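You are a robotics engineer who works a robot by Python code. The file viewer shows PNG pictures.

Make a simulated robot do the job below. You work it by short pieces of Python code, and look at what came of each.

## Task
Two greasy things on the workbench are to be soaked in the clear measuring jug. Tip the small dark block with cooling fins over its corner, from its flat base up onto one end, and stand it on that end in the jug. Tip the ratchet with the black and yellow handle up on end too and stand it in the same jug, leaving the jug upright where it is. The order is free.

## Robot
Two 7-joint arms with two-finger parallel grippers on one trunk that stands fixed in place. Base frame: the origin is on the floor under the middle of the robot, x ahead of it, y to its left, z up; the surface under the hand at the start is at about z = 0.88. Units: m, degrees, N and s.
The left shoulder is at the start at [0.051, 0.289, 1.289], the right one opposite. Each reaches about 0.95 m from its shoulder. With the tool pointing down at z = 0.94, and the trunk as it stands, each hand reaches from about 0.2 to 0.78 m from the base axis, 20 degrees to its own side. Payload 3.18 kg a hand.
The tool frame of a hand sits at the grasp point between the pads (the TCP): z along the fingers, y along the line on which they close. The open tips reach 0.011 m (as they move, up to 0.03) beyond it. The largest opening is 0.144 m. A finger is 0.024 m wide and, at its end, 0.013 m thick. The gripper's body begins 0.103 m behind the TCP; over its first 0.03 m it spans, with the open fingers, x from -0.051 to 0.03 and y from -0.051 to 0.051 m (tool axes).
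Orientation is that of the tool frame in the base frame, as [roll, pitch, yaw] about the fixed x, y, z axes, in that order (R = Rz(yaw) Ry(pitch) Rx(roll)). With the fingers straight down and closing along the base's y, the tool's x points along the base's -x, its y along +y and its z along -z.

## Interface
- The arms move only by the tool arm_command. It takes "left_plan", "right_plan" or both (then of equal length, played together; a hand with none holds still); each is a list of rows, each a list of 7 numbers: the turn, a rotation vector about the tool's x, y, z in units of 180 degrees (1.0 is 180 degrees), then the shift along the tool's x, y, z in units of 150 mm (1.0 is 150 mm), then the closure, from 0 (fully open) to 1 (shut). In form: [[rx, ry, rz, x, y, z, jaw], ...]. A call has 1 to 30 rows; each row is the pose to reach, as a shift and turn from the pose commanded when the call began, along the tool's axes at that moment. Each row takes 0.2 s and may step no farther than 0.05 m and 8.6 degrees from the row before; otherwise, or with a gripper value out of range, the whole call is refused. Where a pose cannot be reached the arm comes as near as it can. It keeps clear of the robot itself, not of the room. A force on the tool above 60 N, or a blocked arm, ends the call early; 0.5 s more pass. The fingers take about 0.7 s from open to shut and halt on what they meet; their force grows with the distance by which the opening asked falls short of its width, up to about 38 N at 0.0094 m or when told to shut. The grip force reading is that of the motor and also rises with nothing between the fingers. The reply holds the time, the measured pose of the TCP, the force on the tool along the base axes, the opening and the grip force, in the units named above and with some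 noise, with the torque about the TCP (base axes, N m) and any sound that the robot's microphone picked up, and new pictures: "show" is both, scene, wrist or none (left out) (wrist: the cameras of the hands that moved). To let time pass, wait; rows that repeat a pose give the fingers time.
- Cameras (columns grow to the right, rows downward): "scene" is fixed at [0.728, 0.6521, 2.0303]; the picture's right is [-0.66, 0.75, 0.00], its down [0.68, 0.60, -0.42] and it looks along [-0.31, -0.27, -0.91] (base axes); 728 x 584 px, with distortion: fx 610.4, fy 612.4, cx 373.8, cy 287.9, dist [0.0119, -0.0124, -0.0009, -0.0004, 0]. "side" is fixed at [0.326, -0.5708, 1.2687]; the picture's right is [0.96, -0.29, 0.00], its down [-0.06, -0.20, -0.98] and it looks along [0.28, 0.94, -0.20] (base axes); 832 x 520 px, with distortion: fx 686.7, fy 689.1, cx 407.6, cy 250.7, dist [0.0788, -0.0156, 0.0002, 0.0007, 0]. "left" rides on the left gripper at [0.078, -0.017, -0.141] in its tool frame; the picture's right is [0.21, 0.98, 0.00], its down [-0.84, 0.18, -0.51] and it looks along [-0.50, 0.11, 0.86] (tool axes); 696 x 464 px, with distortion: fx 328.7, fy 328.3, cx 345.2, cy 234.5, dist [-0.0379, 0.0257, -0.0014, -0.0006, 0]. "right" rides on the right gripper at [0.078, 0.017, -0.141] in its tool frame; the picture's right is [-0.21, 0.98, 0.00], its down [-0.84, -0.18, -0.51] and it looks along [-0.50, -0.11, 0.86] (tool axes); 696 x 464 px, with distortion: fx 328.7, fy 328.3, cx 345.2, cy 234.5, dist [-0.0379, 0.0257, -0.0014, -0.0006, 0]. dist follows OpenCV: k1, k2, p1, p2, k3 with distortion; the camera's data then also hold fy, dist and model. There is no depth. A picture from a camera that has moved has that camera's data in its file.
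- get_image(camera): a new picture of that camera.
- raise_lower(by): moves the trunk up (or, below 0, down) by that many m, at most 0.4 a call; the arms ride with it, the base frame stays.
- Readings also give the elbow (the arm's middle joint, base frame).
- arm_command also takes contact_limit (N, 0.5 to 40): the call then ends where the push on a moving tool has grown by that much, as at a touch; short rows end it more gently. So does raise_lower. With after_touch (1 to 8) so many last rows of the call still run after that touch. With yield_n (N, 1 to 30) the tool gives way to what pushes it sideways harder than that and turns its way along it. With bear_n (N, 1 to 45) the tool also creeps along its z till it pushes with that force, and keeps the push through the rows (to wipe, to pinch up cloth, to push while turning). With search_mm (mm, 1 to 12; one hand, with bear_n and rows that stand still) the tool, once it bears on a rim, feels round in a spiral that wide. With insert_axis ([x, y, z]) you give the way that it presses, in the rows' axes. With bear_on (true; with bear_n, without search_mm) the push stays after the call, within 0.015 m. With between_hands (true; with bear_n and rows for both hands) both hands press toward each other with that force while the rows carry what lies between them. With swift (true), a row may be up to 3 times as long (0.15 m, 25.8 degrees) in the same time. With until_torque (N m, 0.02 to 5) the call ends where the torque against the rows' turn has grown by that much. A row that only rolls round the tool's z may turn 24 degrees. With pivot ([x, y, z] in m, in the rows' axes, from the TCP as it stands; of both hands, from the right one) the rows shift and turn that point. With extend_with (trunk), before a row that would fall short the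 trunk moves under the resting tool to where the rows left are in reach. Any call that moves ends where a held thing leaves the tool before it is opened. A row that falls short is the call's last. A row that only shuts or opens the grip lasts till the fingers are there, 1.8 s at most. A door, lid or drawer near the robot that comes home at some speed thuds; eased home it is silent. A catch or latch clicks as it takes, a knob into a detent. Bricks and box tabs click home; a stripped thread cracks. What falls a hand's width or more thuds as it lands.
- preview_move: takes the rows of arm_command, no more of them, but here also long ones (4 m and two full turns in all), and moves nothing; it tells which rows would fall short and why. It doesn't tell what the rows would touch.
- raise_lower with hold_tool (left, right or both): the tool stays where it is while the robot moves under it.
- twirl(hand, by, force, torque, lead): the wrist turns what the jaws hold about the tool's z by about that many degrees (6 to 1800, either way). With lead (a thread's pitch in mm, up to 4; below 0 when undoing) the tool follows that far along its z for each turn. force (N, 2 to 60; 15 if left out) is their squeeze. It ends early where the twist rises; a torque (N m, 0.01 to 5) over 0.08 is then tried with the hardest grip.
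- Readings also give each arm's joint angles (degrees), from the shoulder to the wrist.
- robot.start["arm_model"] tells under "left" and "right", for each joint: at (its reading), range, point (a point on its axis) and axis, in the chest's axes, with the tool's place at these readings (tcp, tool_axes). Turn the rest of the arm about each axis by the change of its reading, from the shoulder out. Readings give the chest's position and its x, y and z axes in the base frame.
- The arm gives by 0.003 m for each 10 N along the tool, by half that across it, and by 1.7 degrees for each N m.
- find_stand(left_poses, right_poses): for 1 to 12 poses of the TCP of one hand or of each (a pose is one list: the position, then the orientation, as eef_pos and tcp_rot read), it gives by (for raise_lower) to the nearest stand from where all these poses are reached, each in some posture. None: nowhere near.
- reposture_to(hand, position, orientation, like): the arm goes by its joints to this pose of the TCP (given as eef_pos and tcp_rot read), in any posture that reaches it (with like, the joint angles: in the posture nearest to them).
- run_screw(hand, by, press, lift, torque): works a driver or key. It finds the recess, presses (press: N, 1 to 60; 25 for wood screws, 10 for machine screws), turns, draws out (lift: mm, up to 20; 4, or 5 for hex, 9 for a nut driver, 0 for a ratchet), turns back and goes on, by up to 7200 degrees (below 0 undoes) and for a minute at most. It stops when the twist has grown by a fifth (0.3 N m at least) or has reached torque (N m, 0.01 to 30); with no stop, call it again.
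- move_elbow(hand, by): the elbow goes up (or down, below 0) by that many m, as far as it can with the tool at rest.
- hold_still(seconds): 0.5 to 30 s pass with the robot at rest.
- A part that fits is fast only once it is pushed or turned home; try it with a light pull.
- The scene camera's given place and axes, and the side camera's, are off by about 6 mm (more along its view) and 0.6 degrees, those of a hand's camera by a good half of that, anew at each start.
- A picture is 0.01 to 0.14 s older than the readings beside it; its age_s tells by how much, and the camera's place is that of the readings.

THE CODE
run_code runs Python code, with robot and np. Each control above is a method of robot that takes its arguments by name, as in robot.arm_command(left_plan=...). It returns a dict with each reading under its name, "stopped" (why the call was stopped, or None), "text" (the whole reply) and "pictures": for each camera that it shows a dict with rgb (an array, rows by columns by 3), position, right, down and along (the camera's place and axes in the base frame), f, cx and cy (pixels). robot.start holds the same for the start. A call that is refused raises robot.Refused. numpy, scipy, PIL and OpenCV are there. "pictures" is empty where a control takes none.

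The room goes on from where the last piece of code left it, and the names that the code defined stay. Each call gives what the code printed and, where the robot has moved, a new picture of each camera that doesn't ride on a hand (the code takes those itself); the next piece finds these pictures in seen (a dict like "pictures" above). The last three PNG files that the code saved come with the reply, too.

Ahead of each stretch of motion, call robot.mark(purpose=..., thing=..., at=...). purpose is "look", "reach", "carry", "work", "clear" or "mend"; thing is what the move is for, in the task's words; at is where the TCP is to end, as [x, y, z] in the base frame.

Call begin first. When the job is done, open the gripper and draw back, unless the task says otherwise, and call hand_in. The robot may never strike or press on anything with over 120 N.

Request:
begin()

```text
The code runs in /workdir/runs/start0.
time: 0.0
left_eef_pos: [0.1854, 0.6953, 1.3025]
left_tcp_rot: [-180.0, 0.1, -180.0]
left_wrist_force: [1.4, -0.8, 0.3]
left_wrist_torque: [0.02, 0.01, -0.03]
left_gripper_width: 0.1439
left_finger_force: 0.1
left_joint angles: [119.6, 14.8, 63.7, 98.9, 13.8, 126.5, 11.6]
left_elbow: [0.3429, 0.4057, 1.4712]
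right_eef_pos: [0.4137, 0.0715, 1.2984]
right_tcp_rot: [179.9, 0.1, 180.0]
right_wrist_force: [0.2, 0.2, 0.3]
right_wrist_torque: [-0.03, -0.01, 0.0]
right_gripper_width: 0.1436
right_finger_force: 0.1
right_joint angles: [122.5, -0.2, -86.0, 81.2, -99.8, 121.1, -136.6]
right_elbow: [0.3554, -0.2567, 1.4861]
trunk travel left (down, up): [-0.369, 0.0]
chest position: [0.0317, 0.0002, 1.2896]
chest axes: [[1.0, 0.0, -0.0029], [0.0, 1.0, 0.0], [0.0029, 0.0, 1.0]]
at 0 s; pictures: scene, side
```

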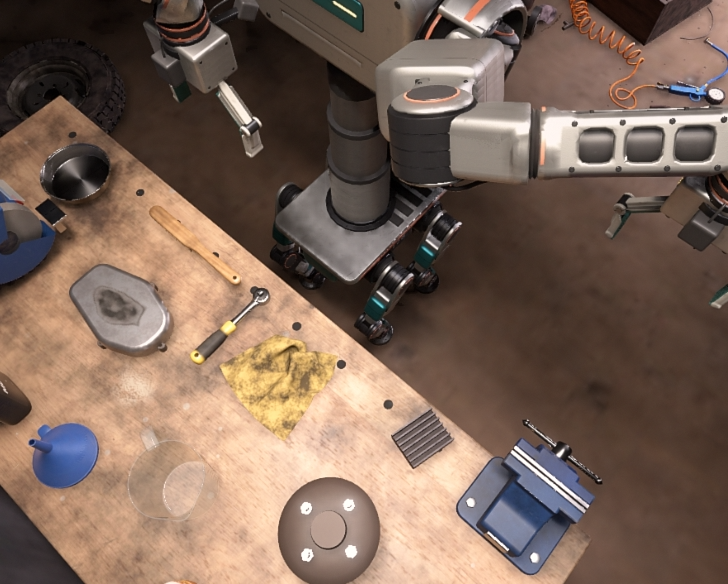

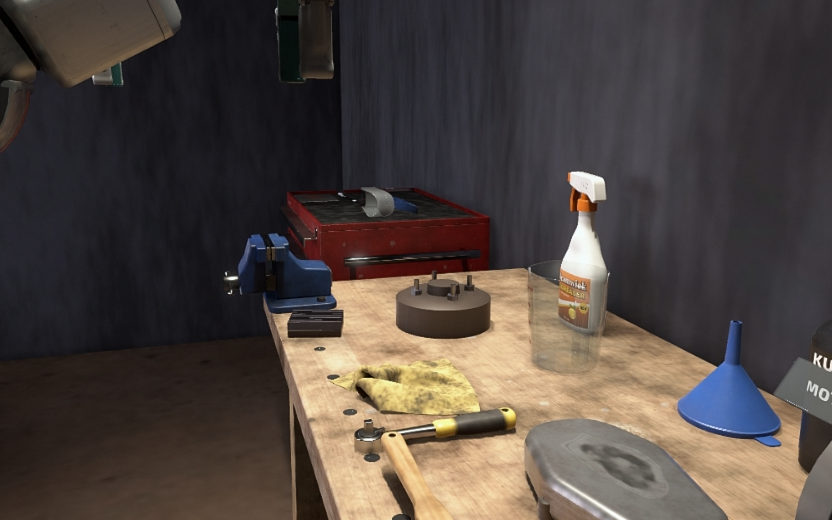

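```python
import numpy as np, cv2, os
from PIL import Image
print(robot.start.keys())
print({k:v for k,v in robot.start.items() if k not in('pictures','text')})
P={}
for c in ['scene','side','left','right']:
    r=robot.get_image(camera=c)
    p=r['pictures'][c]; P[c]=p
    print(c,{k:v for k,v in p.items() if k!='rgb'})
    Image.fromarray(p['rgb']).save(f'{c}0.png')
def crop(p,box,s,name):
    im=Image.fromarray(p['rgb']).crop(box); im=im.resize((im.width*s,im.height*s),Image.BICUBIC); im.save(name)
crop(P['scene'],(100,260,480,584),3,'c1.png')
```

```text
dict_keys(['stopped', 'text', 'time', 'left_eef_pos', 'left_tcp_rot', 'left_wrist_force', 'left_wrist_torque', 'left_gripper_width', 'left_finger_force', 'left_joint angles', 'left_elbow', 'right_eef_pos', 'right_tcp_rot', 'right_wrist_force', 'right_wrist_torque', 'right_gripper_width', 'right_finger_force', 'right_joint angles', 'right_elbow', 'trunk travel left (down, up)', 'chest position', 'chest axes', 'pictures', 'arm_model'])
{'stopped': None, 'time': 0.0, 'left_eef_pos': [0.1854, 0.6953, 1.3025], 'left_tcp_rot': [-180.0, 0.1, -180.0], 'left_wrist_force': [1.4, -0.8, 0.3], 'left_wrist_torque': [0.02, 0.01, -0.03], 'left_gripper_width': 0.1439, 'left_finger_force': 0.1, 'left_joint angles': [119.6, 14.8, 63.7, 98.9, 13.8, 126.5, 11.6], 'left_elbow': [0.3429, 0.4057, 1.4712], 'right_eef_pos': [0.4137, 0.0715, 1.2984], 'right_tcp_rot': [179.9, 0.1, 180.0], 'right_wrist_force': [0.2, 0.2, 0.3], 'right_wrist_torque': [-0.03, -0.01, 0.0], 'right_gripper_width': 0.1436, 'right_finger_force': 0.1, 'right_joint angles': [122.5, -0.2, -86.0, 81.2, -99.8, 121.1, -136.6], 'right_elbow': [0.3554, -0.2567, 1.4861], 'trunk travel left (down, up)': [-0.369, 0.0], 'chest position': [0.0317, 0.0002, 1.2896], 'chest axes': [[1.0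, 0.0, -0.0029], [0.0, 1.0, 0.0], [0.0029, 0.0, 1.0]], 'arm_model': {'left': {'at': [119.55, 14.76, 63.73, 98.95, 13.78, 126.53, 11.61], 'range': [[-66.0, 170.0], [-23.0, 147.0], [-147.0, 147.0], [2.0, 144.0], [-164.0, 164.0], [-164.0, 164.0], [-172.0, 172.0]], 'point': [[0.02, 0.2156, 0.0], [0.02, 0.2886, 0.0], [0.1119, 0.3164, 0.0521], [0.3132, 0.4084, 0.1821], [0.2788, 0.5083, 0.2191], [0.1548, 0.695, 0.2636], [0.1549, 0.695, 0.2086]], 'axis': [[0.0, -1.0, 0.0], [-0.4932, 0.0, 0.8699], [-0.8412, -0.2547, -0.477], [-0.3443, -0.4279, 0.8357], [0.5427, -0.817, -0.1948], [-0.1761, -0.8482, 0.4995], [-0.0028, -0.0002, 1.0]], 'slides': [False, False, False, False, False, False, False], 'tcp': [0.1555, 0.6951, 0.0126], 'tool_axes': [[-1.0, 0.0004, -0.0028], [0.0004, 1.0, 0.0002], [0.0028, 0.0002, -1.0]]}, 'right': {'at': [122.54, -0.18, -85.97, 81.18, -99.82, 121.12, -136.59], 'range': [[-66.0, 170.0], [-23.0, 147.0], [-147.0, 147.0], [2.0, 144.0], [-164.0, 164.0], [-164.0, 164.0], [-172.0, 172.0]], 'point': [[0.02, -0.2156, 0.0], [0.02, -0.2886, 0.0], [0.1121, -0.2882, 0.0587], [0.3256, -0.2563, 0.1976], [0.3615, -0.1549, 0.2289], [0.3819, 0.0704, 0.2607], [0.382, 0.0705, 0.2057]], 'axis': [[0.0, -1.0, 0.0], [0.5378, 0.0, -0.8431], [0.8431, 0.0031, 0.5378], [-0.5363, -0.0703, 0.8411], [0.0893, 0.9862, 0.1394], [-0.5923, 0.6315, -0.5004], [0.0024, 0.0019, -1.0]], 'slides': [False, False, False, False, False, False, False], 'tcp': [0.3825, 0.0709, 0.0097], 'tool_axes': [[-1.0, 0.0025, -0.0024], [0.0025, 1.0, 0.0019], [0.0024, 0.0019, -1.0]]}}}
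scene {'position': array([0.728 , 0.6521, 2.0303]), 'right': array([-0.6613,  0.7501,  0.    ]), 'down': array([ 0.6824,  0.6016, -0.4151]), 'along': array([-0.3114, -0.2745, -0.9098]), 'f': 610.4, 'cx': 373.8, 'cy': 287.9, 'fy': 612.4, 'dist': array([ 0.0119, -0.0124, -0.0009, -0.0004,  0.    ]), 'model': 'radial', 'age_s': 0.085}
side {'position': array([ 0.326 , -0.5708,  1.2687]), 'right': array([ 0.957, -0.29 ,  0.   ]), 'down': array([-0.0591, -0.1951, -0.979 ]), 'along': array([ 0.2839,  0.9369, -0.2038]), 'f': 686.7, 'cx': 407.6, 'cy': 250.7, 'fy': 689.1, 'dist': array([ 0.0788, -0.0156,  0.0002,  0.0007,  0.    ]), 'model': 'radial', 'age_s': 0.075}
left {'position': array([0.1097, 0.6782, 1.4434]), 'right': array([-2.104e-01,  9.777e-01,  5.000e-04]), 'down': array([0.8423, 0.1809, 0.5077]), 'along': array([ 0.4962,  0.1073, -0.8616]), 'f': 328.7, 'cx': 345.2, 'cy': 234.5, 'fy': 328.3, 'dist': array([-0.0379,  0.0257, -0.0014, -0.0006,  0.    ]), 'model': 'radial', 'age_s': 0.075}
right {'position': array([0.3358, 0.0881, 1.4405]), 'right': array([2.105e-01, 9.776e-01, 6.000e-04]), 'down': array([ 0.8432, -0.1819,  0.5059]), 'along': array([ 0.4947, -0.1059, -0.8627]), 'f': 328.7, 'cx': 345.2, 'cy': 234.5, 'fy': 328.3, 'dist': array([-0.0379,  0.0257, -0.0014, -0.0006,  0.    ]), 'model': 'radial', 'age_s': 0.086}
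at 0 s; pictures: left0.png, right0.png, c1.png
```

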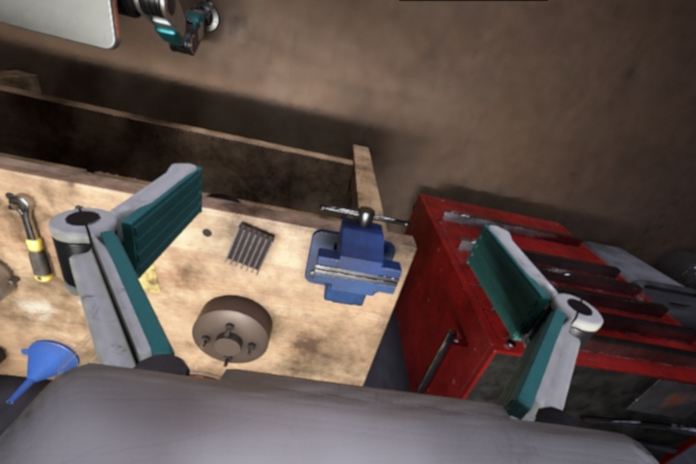

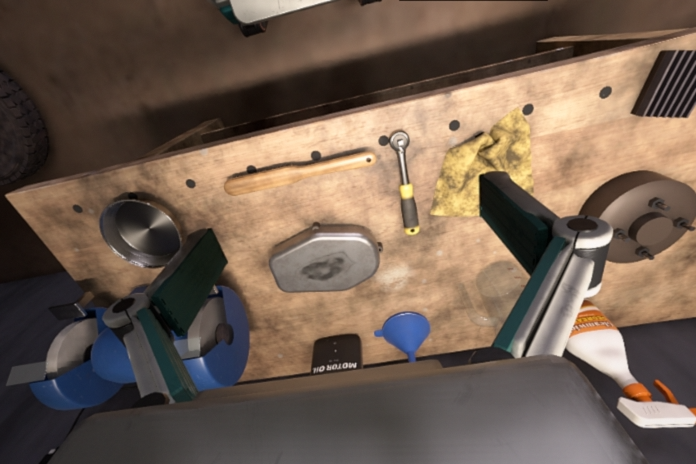

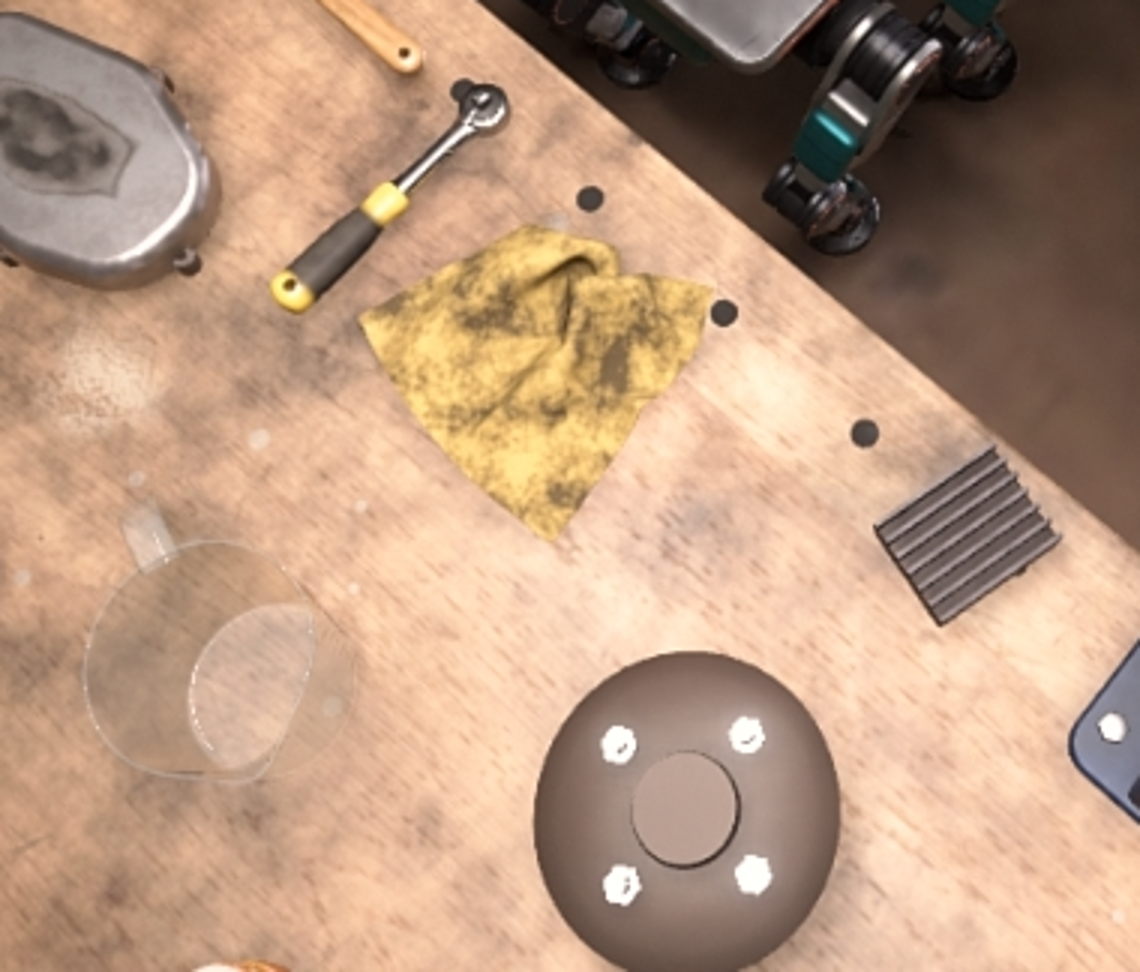

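```python
from scipy.spatial.transform import Rotation as Rot
def avg(c,n=8):
    L=[robot.get_image(camera=c)['pictures'][c] for _ in range(n)]
    p=dict(L[-1]); p['rgb']=np.mean([l['rgb'].astype(float) for l in L],0).round().astype(np.uint8)
    for k in ['position','right','down','along']: p[k]=np.mean([l[k] for l in L],0)
    return p
def K(p): return np.array([[p['f'],0,p['cx']],[0,p['fy'],p['cy']],[0,0,1.]])
def RC(p): return np.array([p['right'],p['down'],p['along']],float)
def ray(p,uv):
    x=cv2.undistortPoints(np.array([[uv]],float),K(p),np.array(p['dist'],float))[0,0]
    d=RC(p).T@np.array([x[0],x[1],1]); return d/np.linalg.norm(d)
def onz(p,uv,z):
    d=ray(p,uv); o=np.array(p['position']); return o+d*(z-o[2])/d[2]
def proj(p,X):
    X=np.atleast_2d(np.array(X,float)); Xc=(X-np.array(p['position']))@RC(p).T
    return cv2.projectPoints(Xc,np.zeros(3),np.zeros(3),K(p),np.array(p['dist'],float))[0][:,0]
def tri(obs):
    A=np.zeros((3,3));b=np.zeros(3)
    for p,uv in obs:
        d=ray(p,uv);M=np.eye(3)-np.outer(d,d);A+=M;b+=M@np.array(p['position'])
    X=np.linalg.solve(A,b); return X,[np.round(proj(p,X)[0]-uv,1) for p,uv in obs]
from PIL import ImageDraw
def crop(p,box,s,name,gamma=1.0,grid=10,pts=None,lines=None):
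    a=(255*(p['rgb']/255.)**gamma).astype(np.uint8)
    im=Image.fromarray(a).crop(box); im=im.resize((im.width*s,im.height*s),Image.BICUBIC)
    d=ImageDraw.Draw(im)
    f=lambda u,v:((u-box[0]+.5)*s,(v-box[1]+.5)*s)
    if grid:
        for u in range(-(-box[0]//grid)*grid,box[2],grid):
            x=f(u,0)[0]; d.line([(x,0),(x,8)],fill=(0,255,0)); d.text((x+2,8),str(u),fill=(0,255,0))
        for v in range(-(-box[1]//grid)*grid,box[3],grid):
            y=f(0,v)[1]; d.line([(0,y),(8,y)],fill=(0,255,0)); d.text((10,y-4),str(v),fill=(0,255,0))
    if pts is not None:
        for u,v in pts:
            x,y=f(u,v); d.ellipse([x-1.5,y-1.5,x+1.5,y+1.5],fill=(255,0,0))
    if lines is not None:
        for l in lines: d.line([f(*q) for q in l],fill=(0,255,255))
    im.save(name)
np.set_printoptions(precision=4,suppress=True)
for c in P: P[c]=avg(c)
crop(P['scene'],(380,395,470,480),11,'a.png',0.6)
crop(P['side'],(275,295,360,350),12,'b.png',0.5)
crop(P['side'],(510,240,630,390),7,'c.png',0.9)
print(robot.get_image(camera='side').get('time'))
```

```text
None
at 0 s; pictures: a.png, b.png, c.png
```

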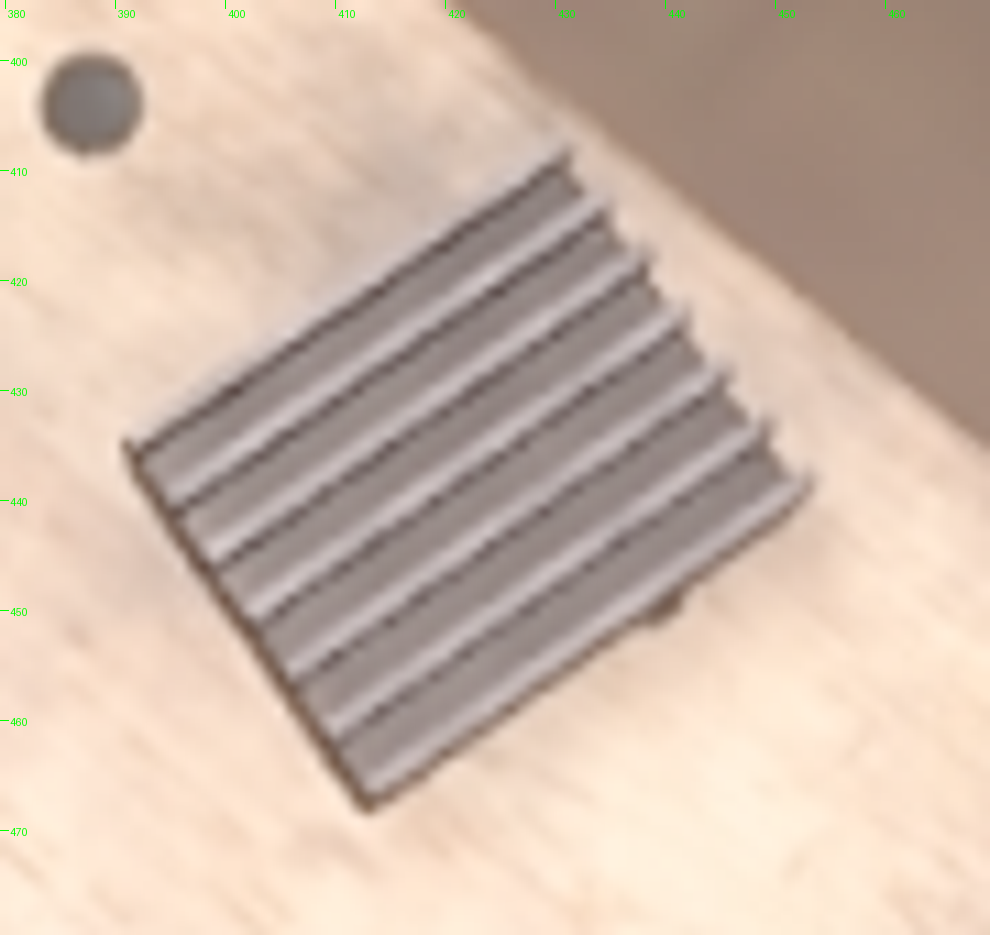

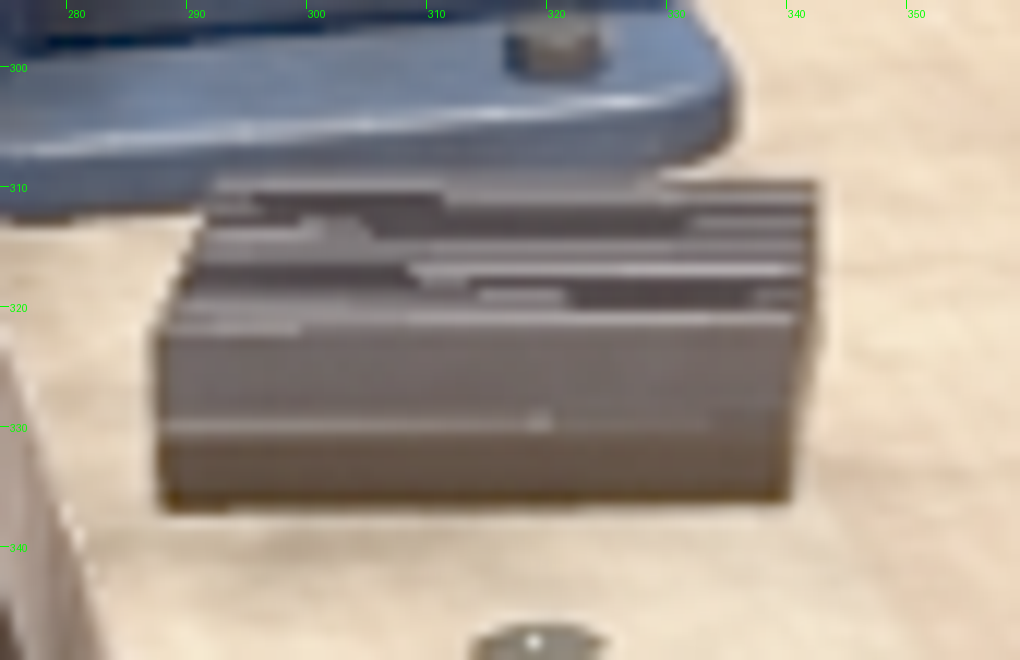

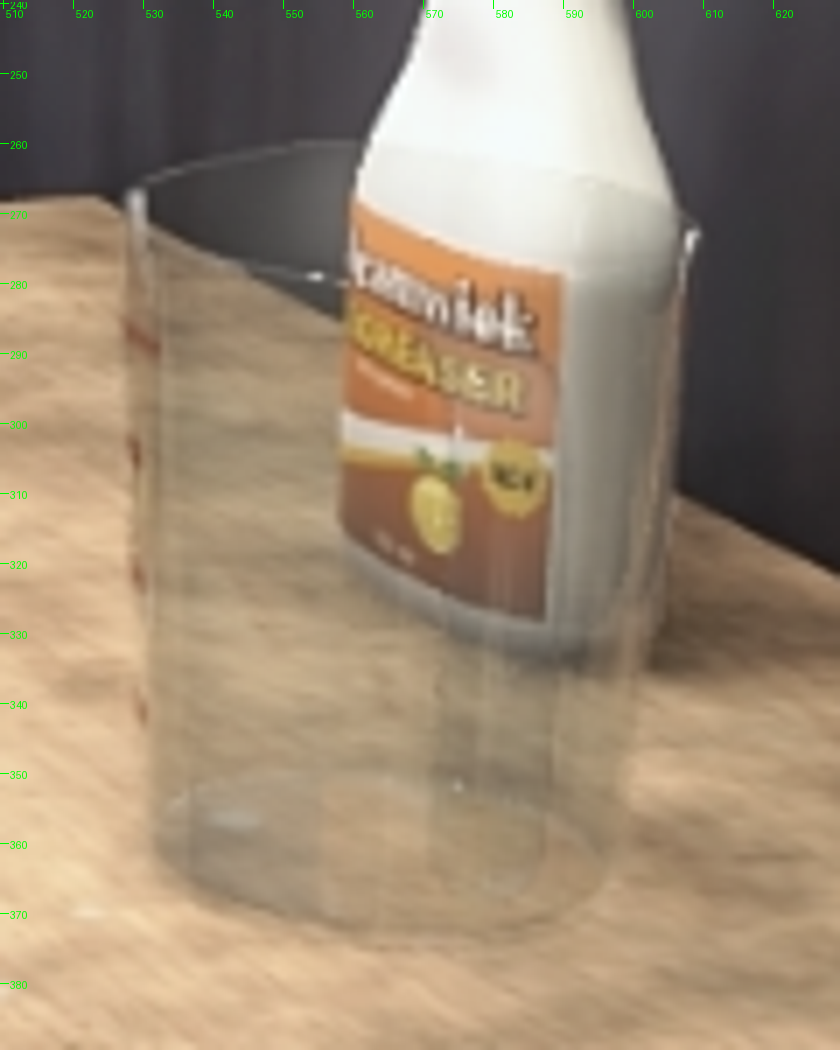

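```python
crop(P['scene'],(115,415,230,530),9,'a.png',1.6)
crop(P['left'],(195,205,295,290),10,'b.png',0.6)
crop(P['right'],(590,30,696,130),9,'c.png',0.6)
```

```text
at 0 s; pictures: a.png, b.png, c.png
```

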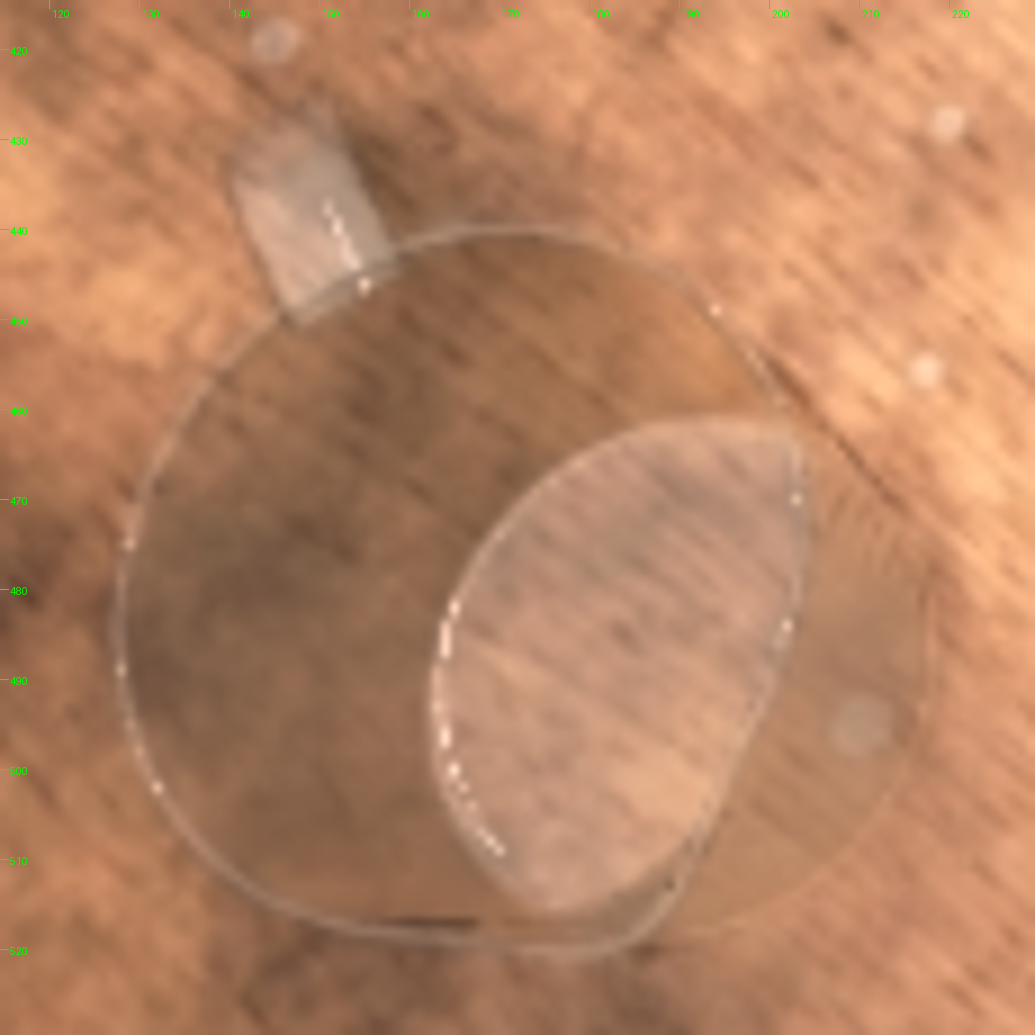

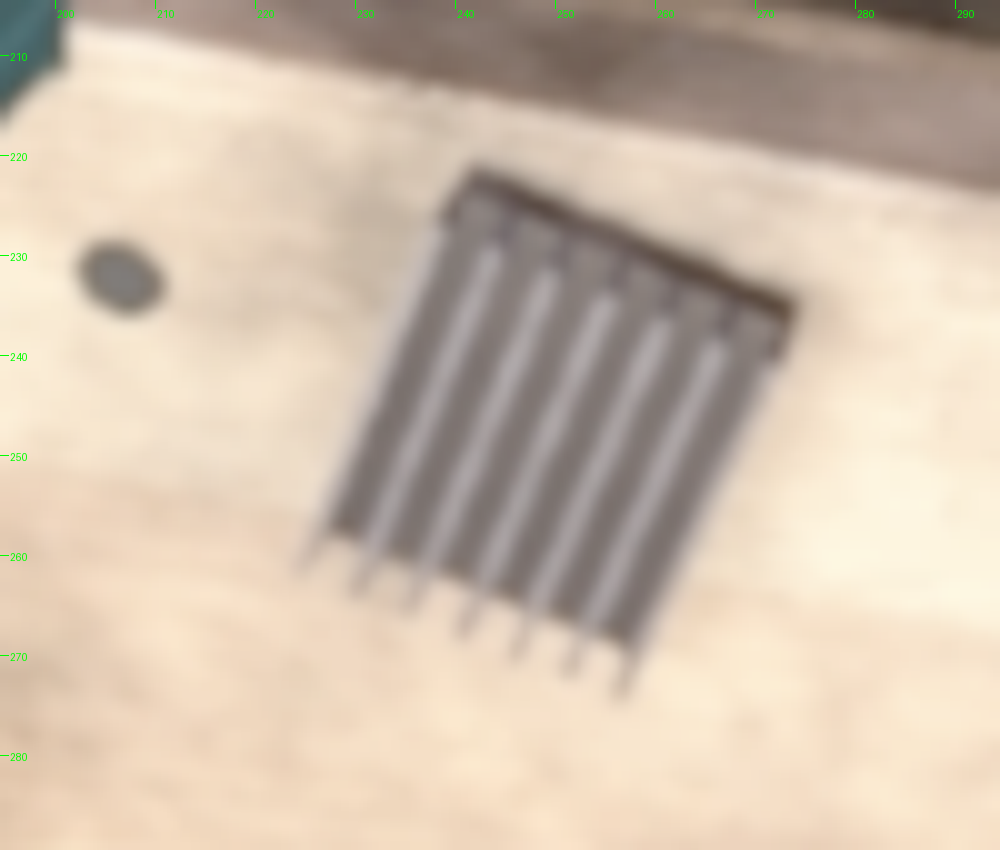

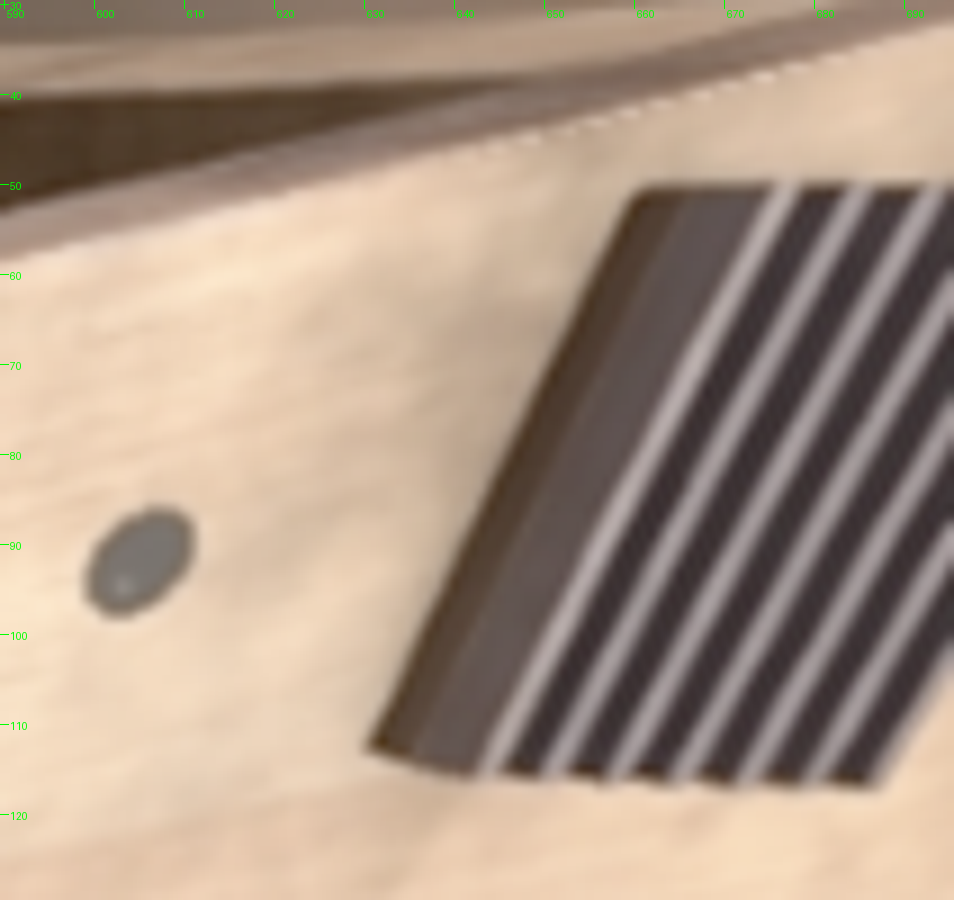

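```python
crop(P['scene'],(180,270,310,375),8,'a.png',0.9)
crop(P['side'],(335,390,535,475),6,'b.png',0.8)
crop(P['right'],(360,110,470,245),8,'c.png',0.8)
```

```text
at 0 s; pictures: a.png, b.png, c.png
```

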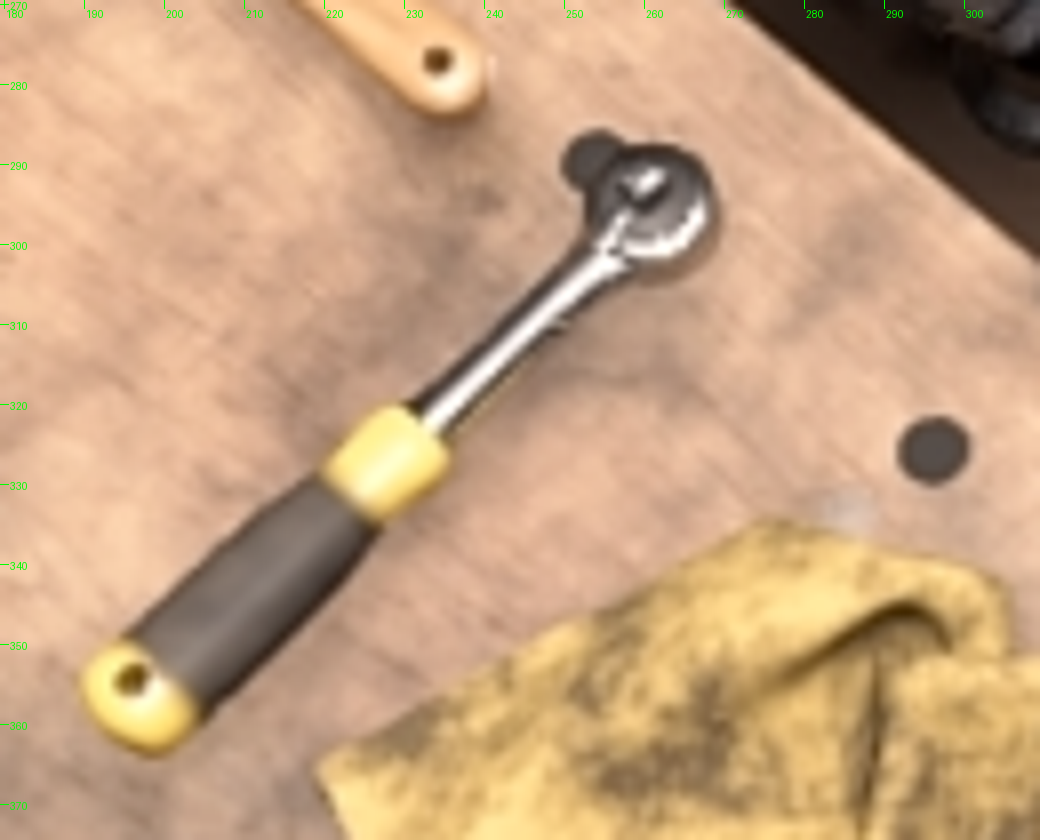

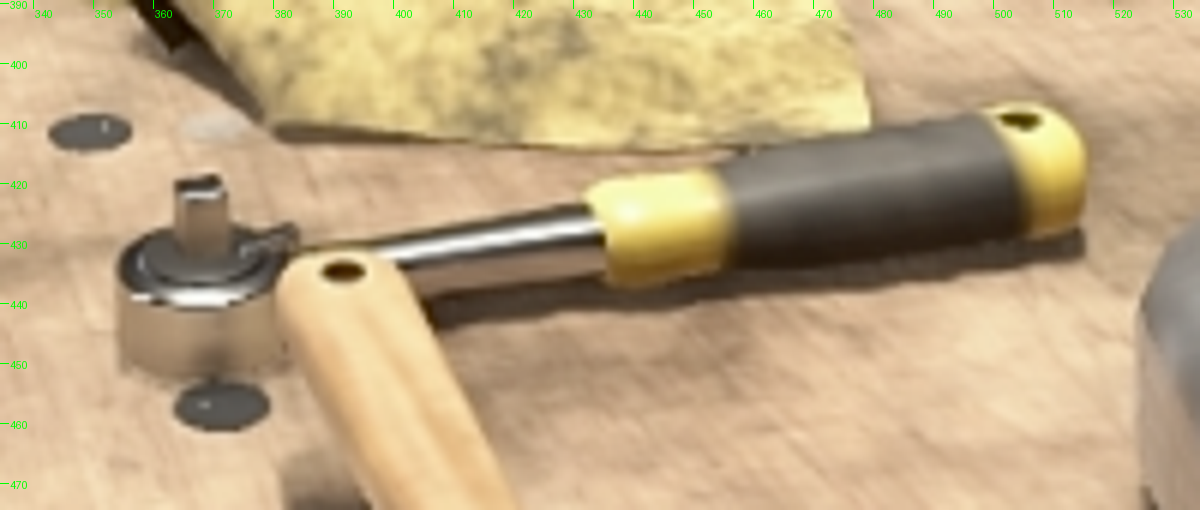

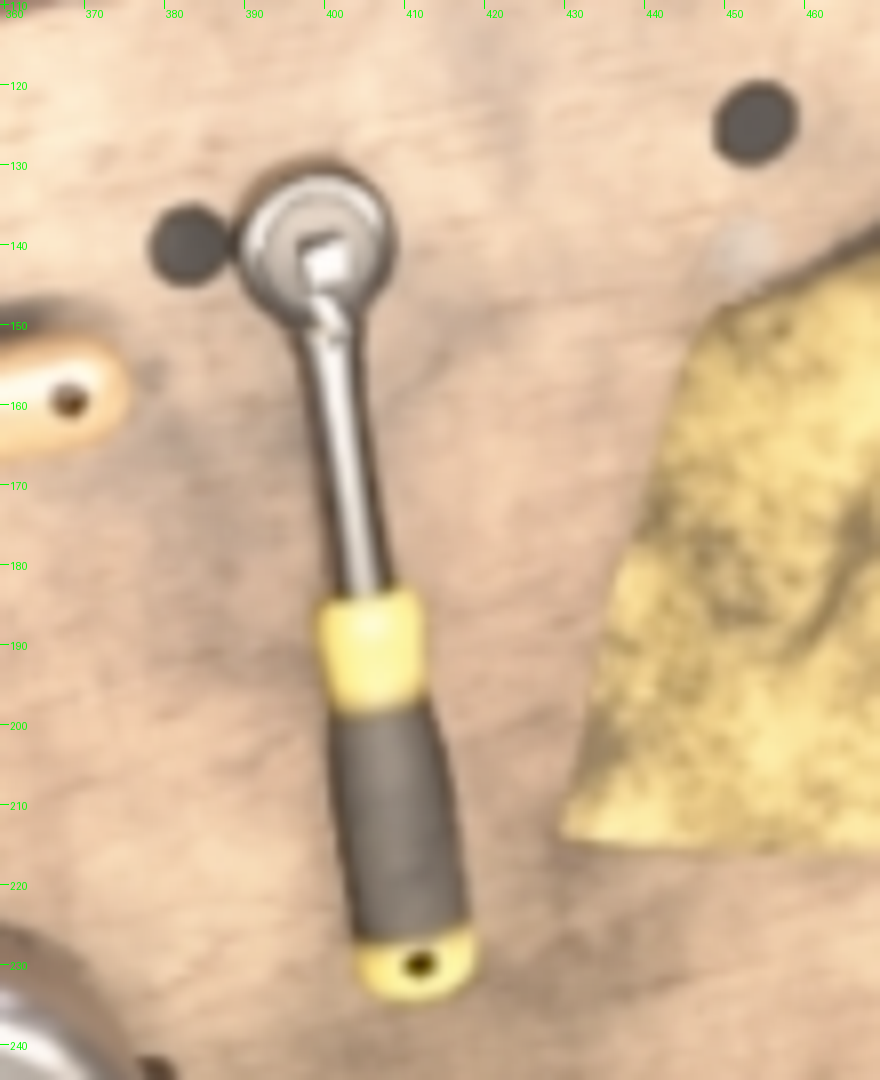

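```python
def multi(items,name,s=6):
    ims=[]
    for p,box,g in items:
        crop(p,box,s,'/tmp/t.png',g); ims.append(Image.open('/tmp/t.png').copy())
    W=sum(i.width for i in ims);H=max(i.height for i in ims)
    o=Image.new('RGB',(W,H));x=0
    for i in ims:o.paste(i,(x,0));x+=i.width
    o.save(name)
multi([(P['scene'],(290,485,370,570),1.5),(P['side'],(405,260,485,310),0.6),(P['right'],(600,190,690,275),0.7)],'a.png',6)
multi([(P['left'],(200,310,270,375),0.6),(P['left'],(0,185,70,290),0.8),(P['left'],(295,200,425,310),0.6)],'b.png',6)
multi([(P['scene'],(450,470,600,584),0.8),(P['side'],(255,275,345,320),0.6)],'c.png',6)
```

```text
at 0 s; pictures: b.png, t.png, c.png
```

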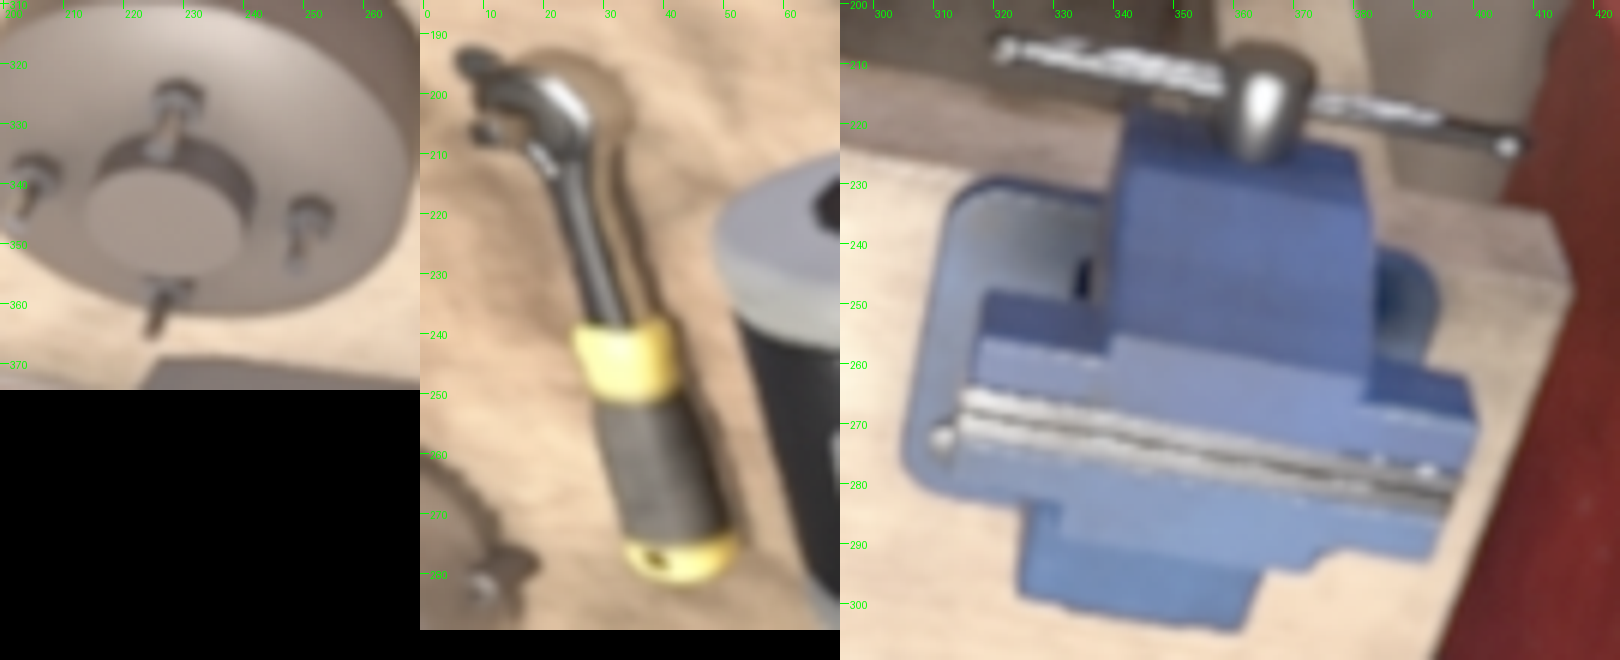

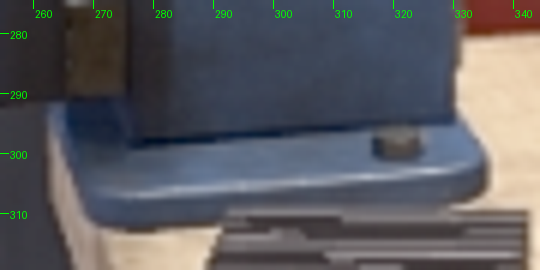

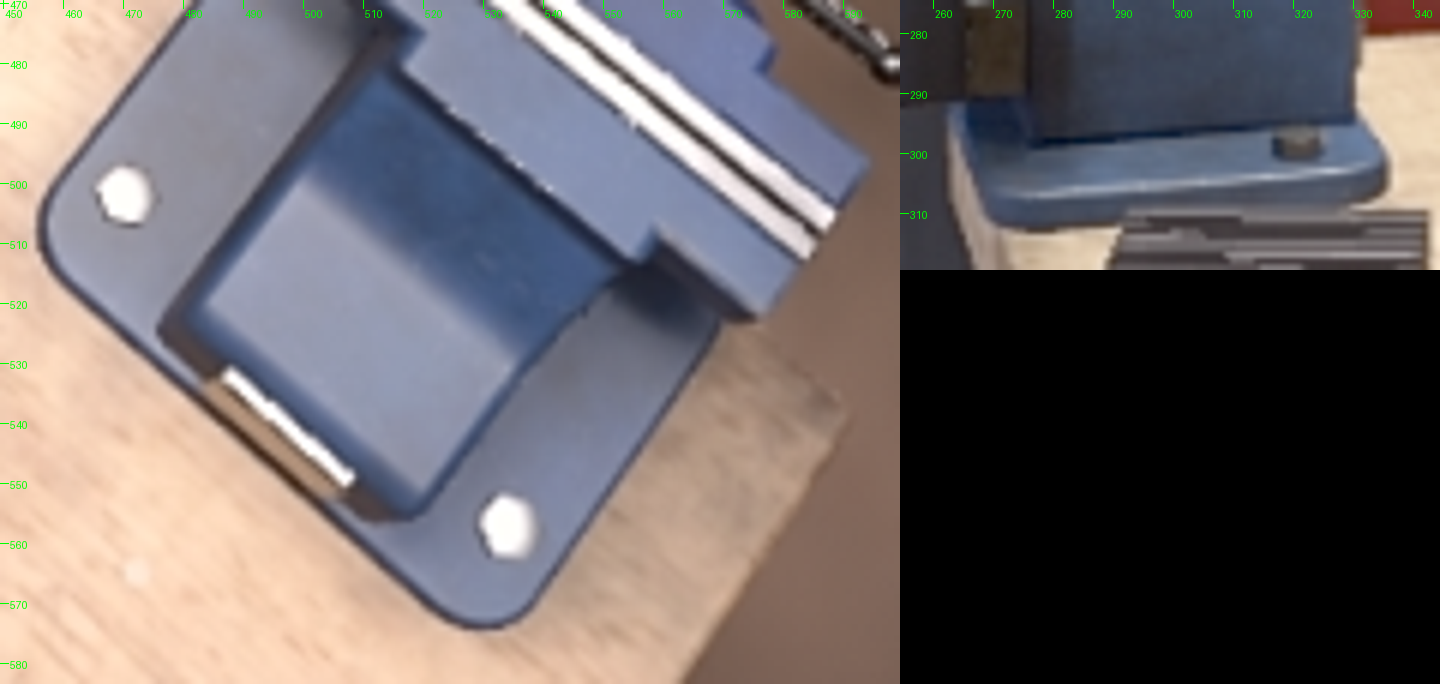

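```python
def cropim(p,box,s,gamma=1.0,grid=10,pts=None,lines=None):
    a=(255*(p['rgb']/255.)**gamma).astype(np.uint8)
    im=Image.fromarray(a).crop(box); im=im.resize((im.width*s,im.height*s),Image.BICUBIC)
    d=ImageDraw.Draw(im)
    f=lambda u,v:((u-box[0]+.5)*s,(v-box[1]+.5)*s)
    if grid:
        for u in range(-(-box[0]//grid)*grid,box[2],grid):
            x=f(u,0)[0]; d.line([(x,0),(x,8)],fill=(0,255,0)); d.text((x+2,8),str(u),fill=(0,255,0))
        for v in range(-(-box[1]//grid)*grid,box[3],grid):
            y=f(0,v)[1]; d.line([(0,y),(8,y)],fill=(0,255,0)); d.text((10,y-4),str(v),fill=(0,255,0))
    if pts is not None:
        for u,v in pts:
            x,y=f(u,v); d.ellipse([x-1.5,y-1.5,x+1.5,y+1.5],fill=(255,0,0))
    if lines is not None:
        for l in lines: d.line([f(*q) for q in l],fill=(0,255,255))
    return im
def hcat(ims,name):
    W=sum(i.width for i in ims);H=max(i.height for i in ims)
    o=Image.new('RGB',(W,H));x=0
    for i in ims:o.paste(i,(x,0));x+=i.width
    o.save(name)
hcat([cropim(P['scene'],(290,485,370,570),6,1.5),cropim(P['side'],(405,260,485,310),6,0.6),cropim(P['right'],(600,190,690,275),6,0.7)],'a.png')
hcat([cropim(P['scene'],(15,415,75,465),6,.8),cropim(P['side'],(715,305,760,350),6,0.6),cropim(P['left'],(0,360,50,415),6,0.7),cropim(P['side'],(310,355,360,395),6,0.8),cropim(P['right'],(510,90,550,130),6,0.8)],'b.png')
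def blob(p,uv,r=7):
    g=p['rgb'].astype(float).mean(2);u,v=int(round(uv[0])),int(round(uv[1]))
    w=g[v-r:v+r+1,u-r:u+r+1]; lo=np.percentile(w,5);hi=np.percentile(w,75)
    m=np.clip((hi-w)/(hi-lo),0,1); m[m<.3]=0
    yy,xx=np.mgrid[v-r:v+r+1,u-r:u+r+1]; return np.array([(m*xx).sum(),(m*yy).sum()])/m.sum()
for c,L in dict(scene=[(296.3,325.6),(341,364),(387.8,403.9),(139.5,192.5),(72,134)],side=[(349.5,411.4),(319.3,348.5)],right=[(454,124.8),(528,109),(605,91.8),(190.5,183),(77,209)],left=[(206.6,232.3)]).items():
    print(c,[blob(P[c],uv,9) for uv in L])
```

```text
scene [array([296.3046, 325.9037]), array([340.3378, 364.0697]), array([387.7625, 404.0185]), array([139.6334, 192.159 ]), array([ 73.009 , 135.8284])]
side [array([349.6006, 411.6144]), array([317.3233, 345.5604])]
right [array([453.985 , 124.9929]), array([527.4973, 109.1685]), array([605.1215,  91.8968]), array([190.2733, 183.2571]), array([ 77.4826, 208.5119])]
left [array([206.7332, 232.3207])]
at 0 s; pictures: a.png, b.png
```

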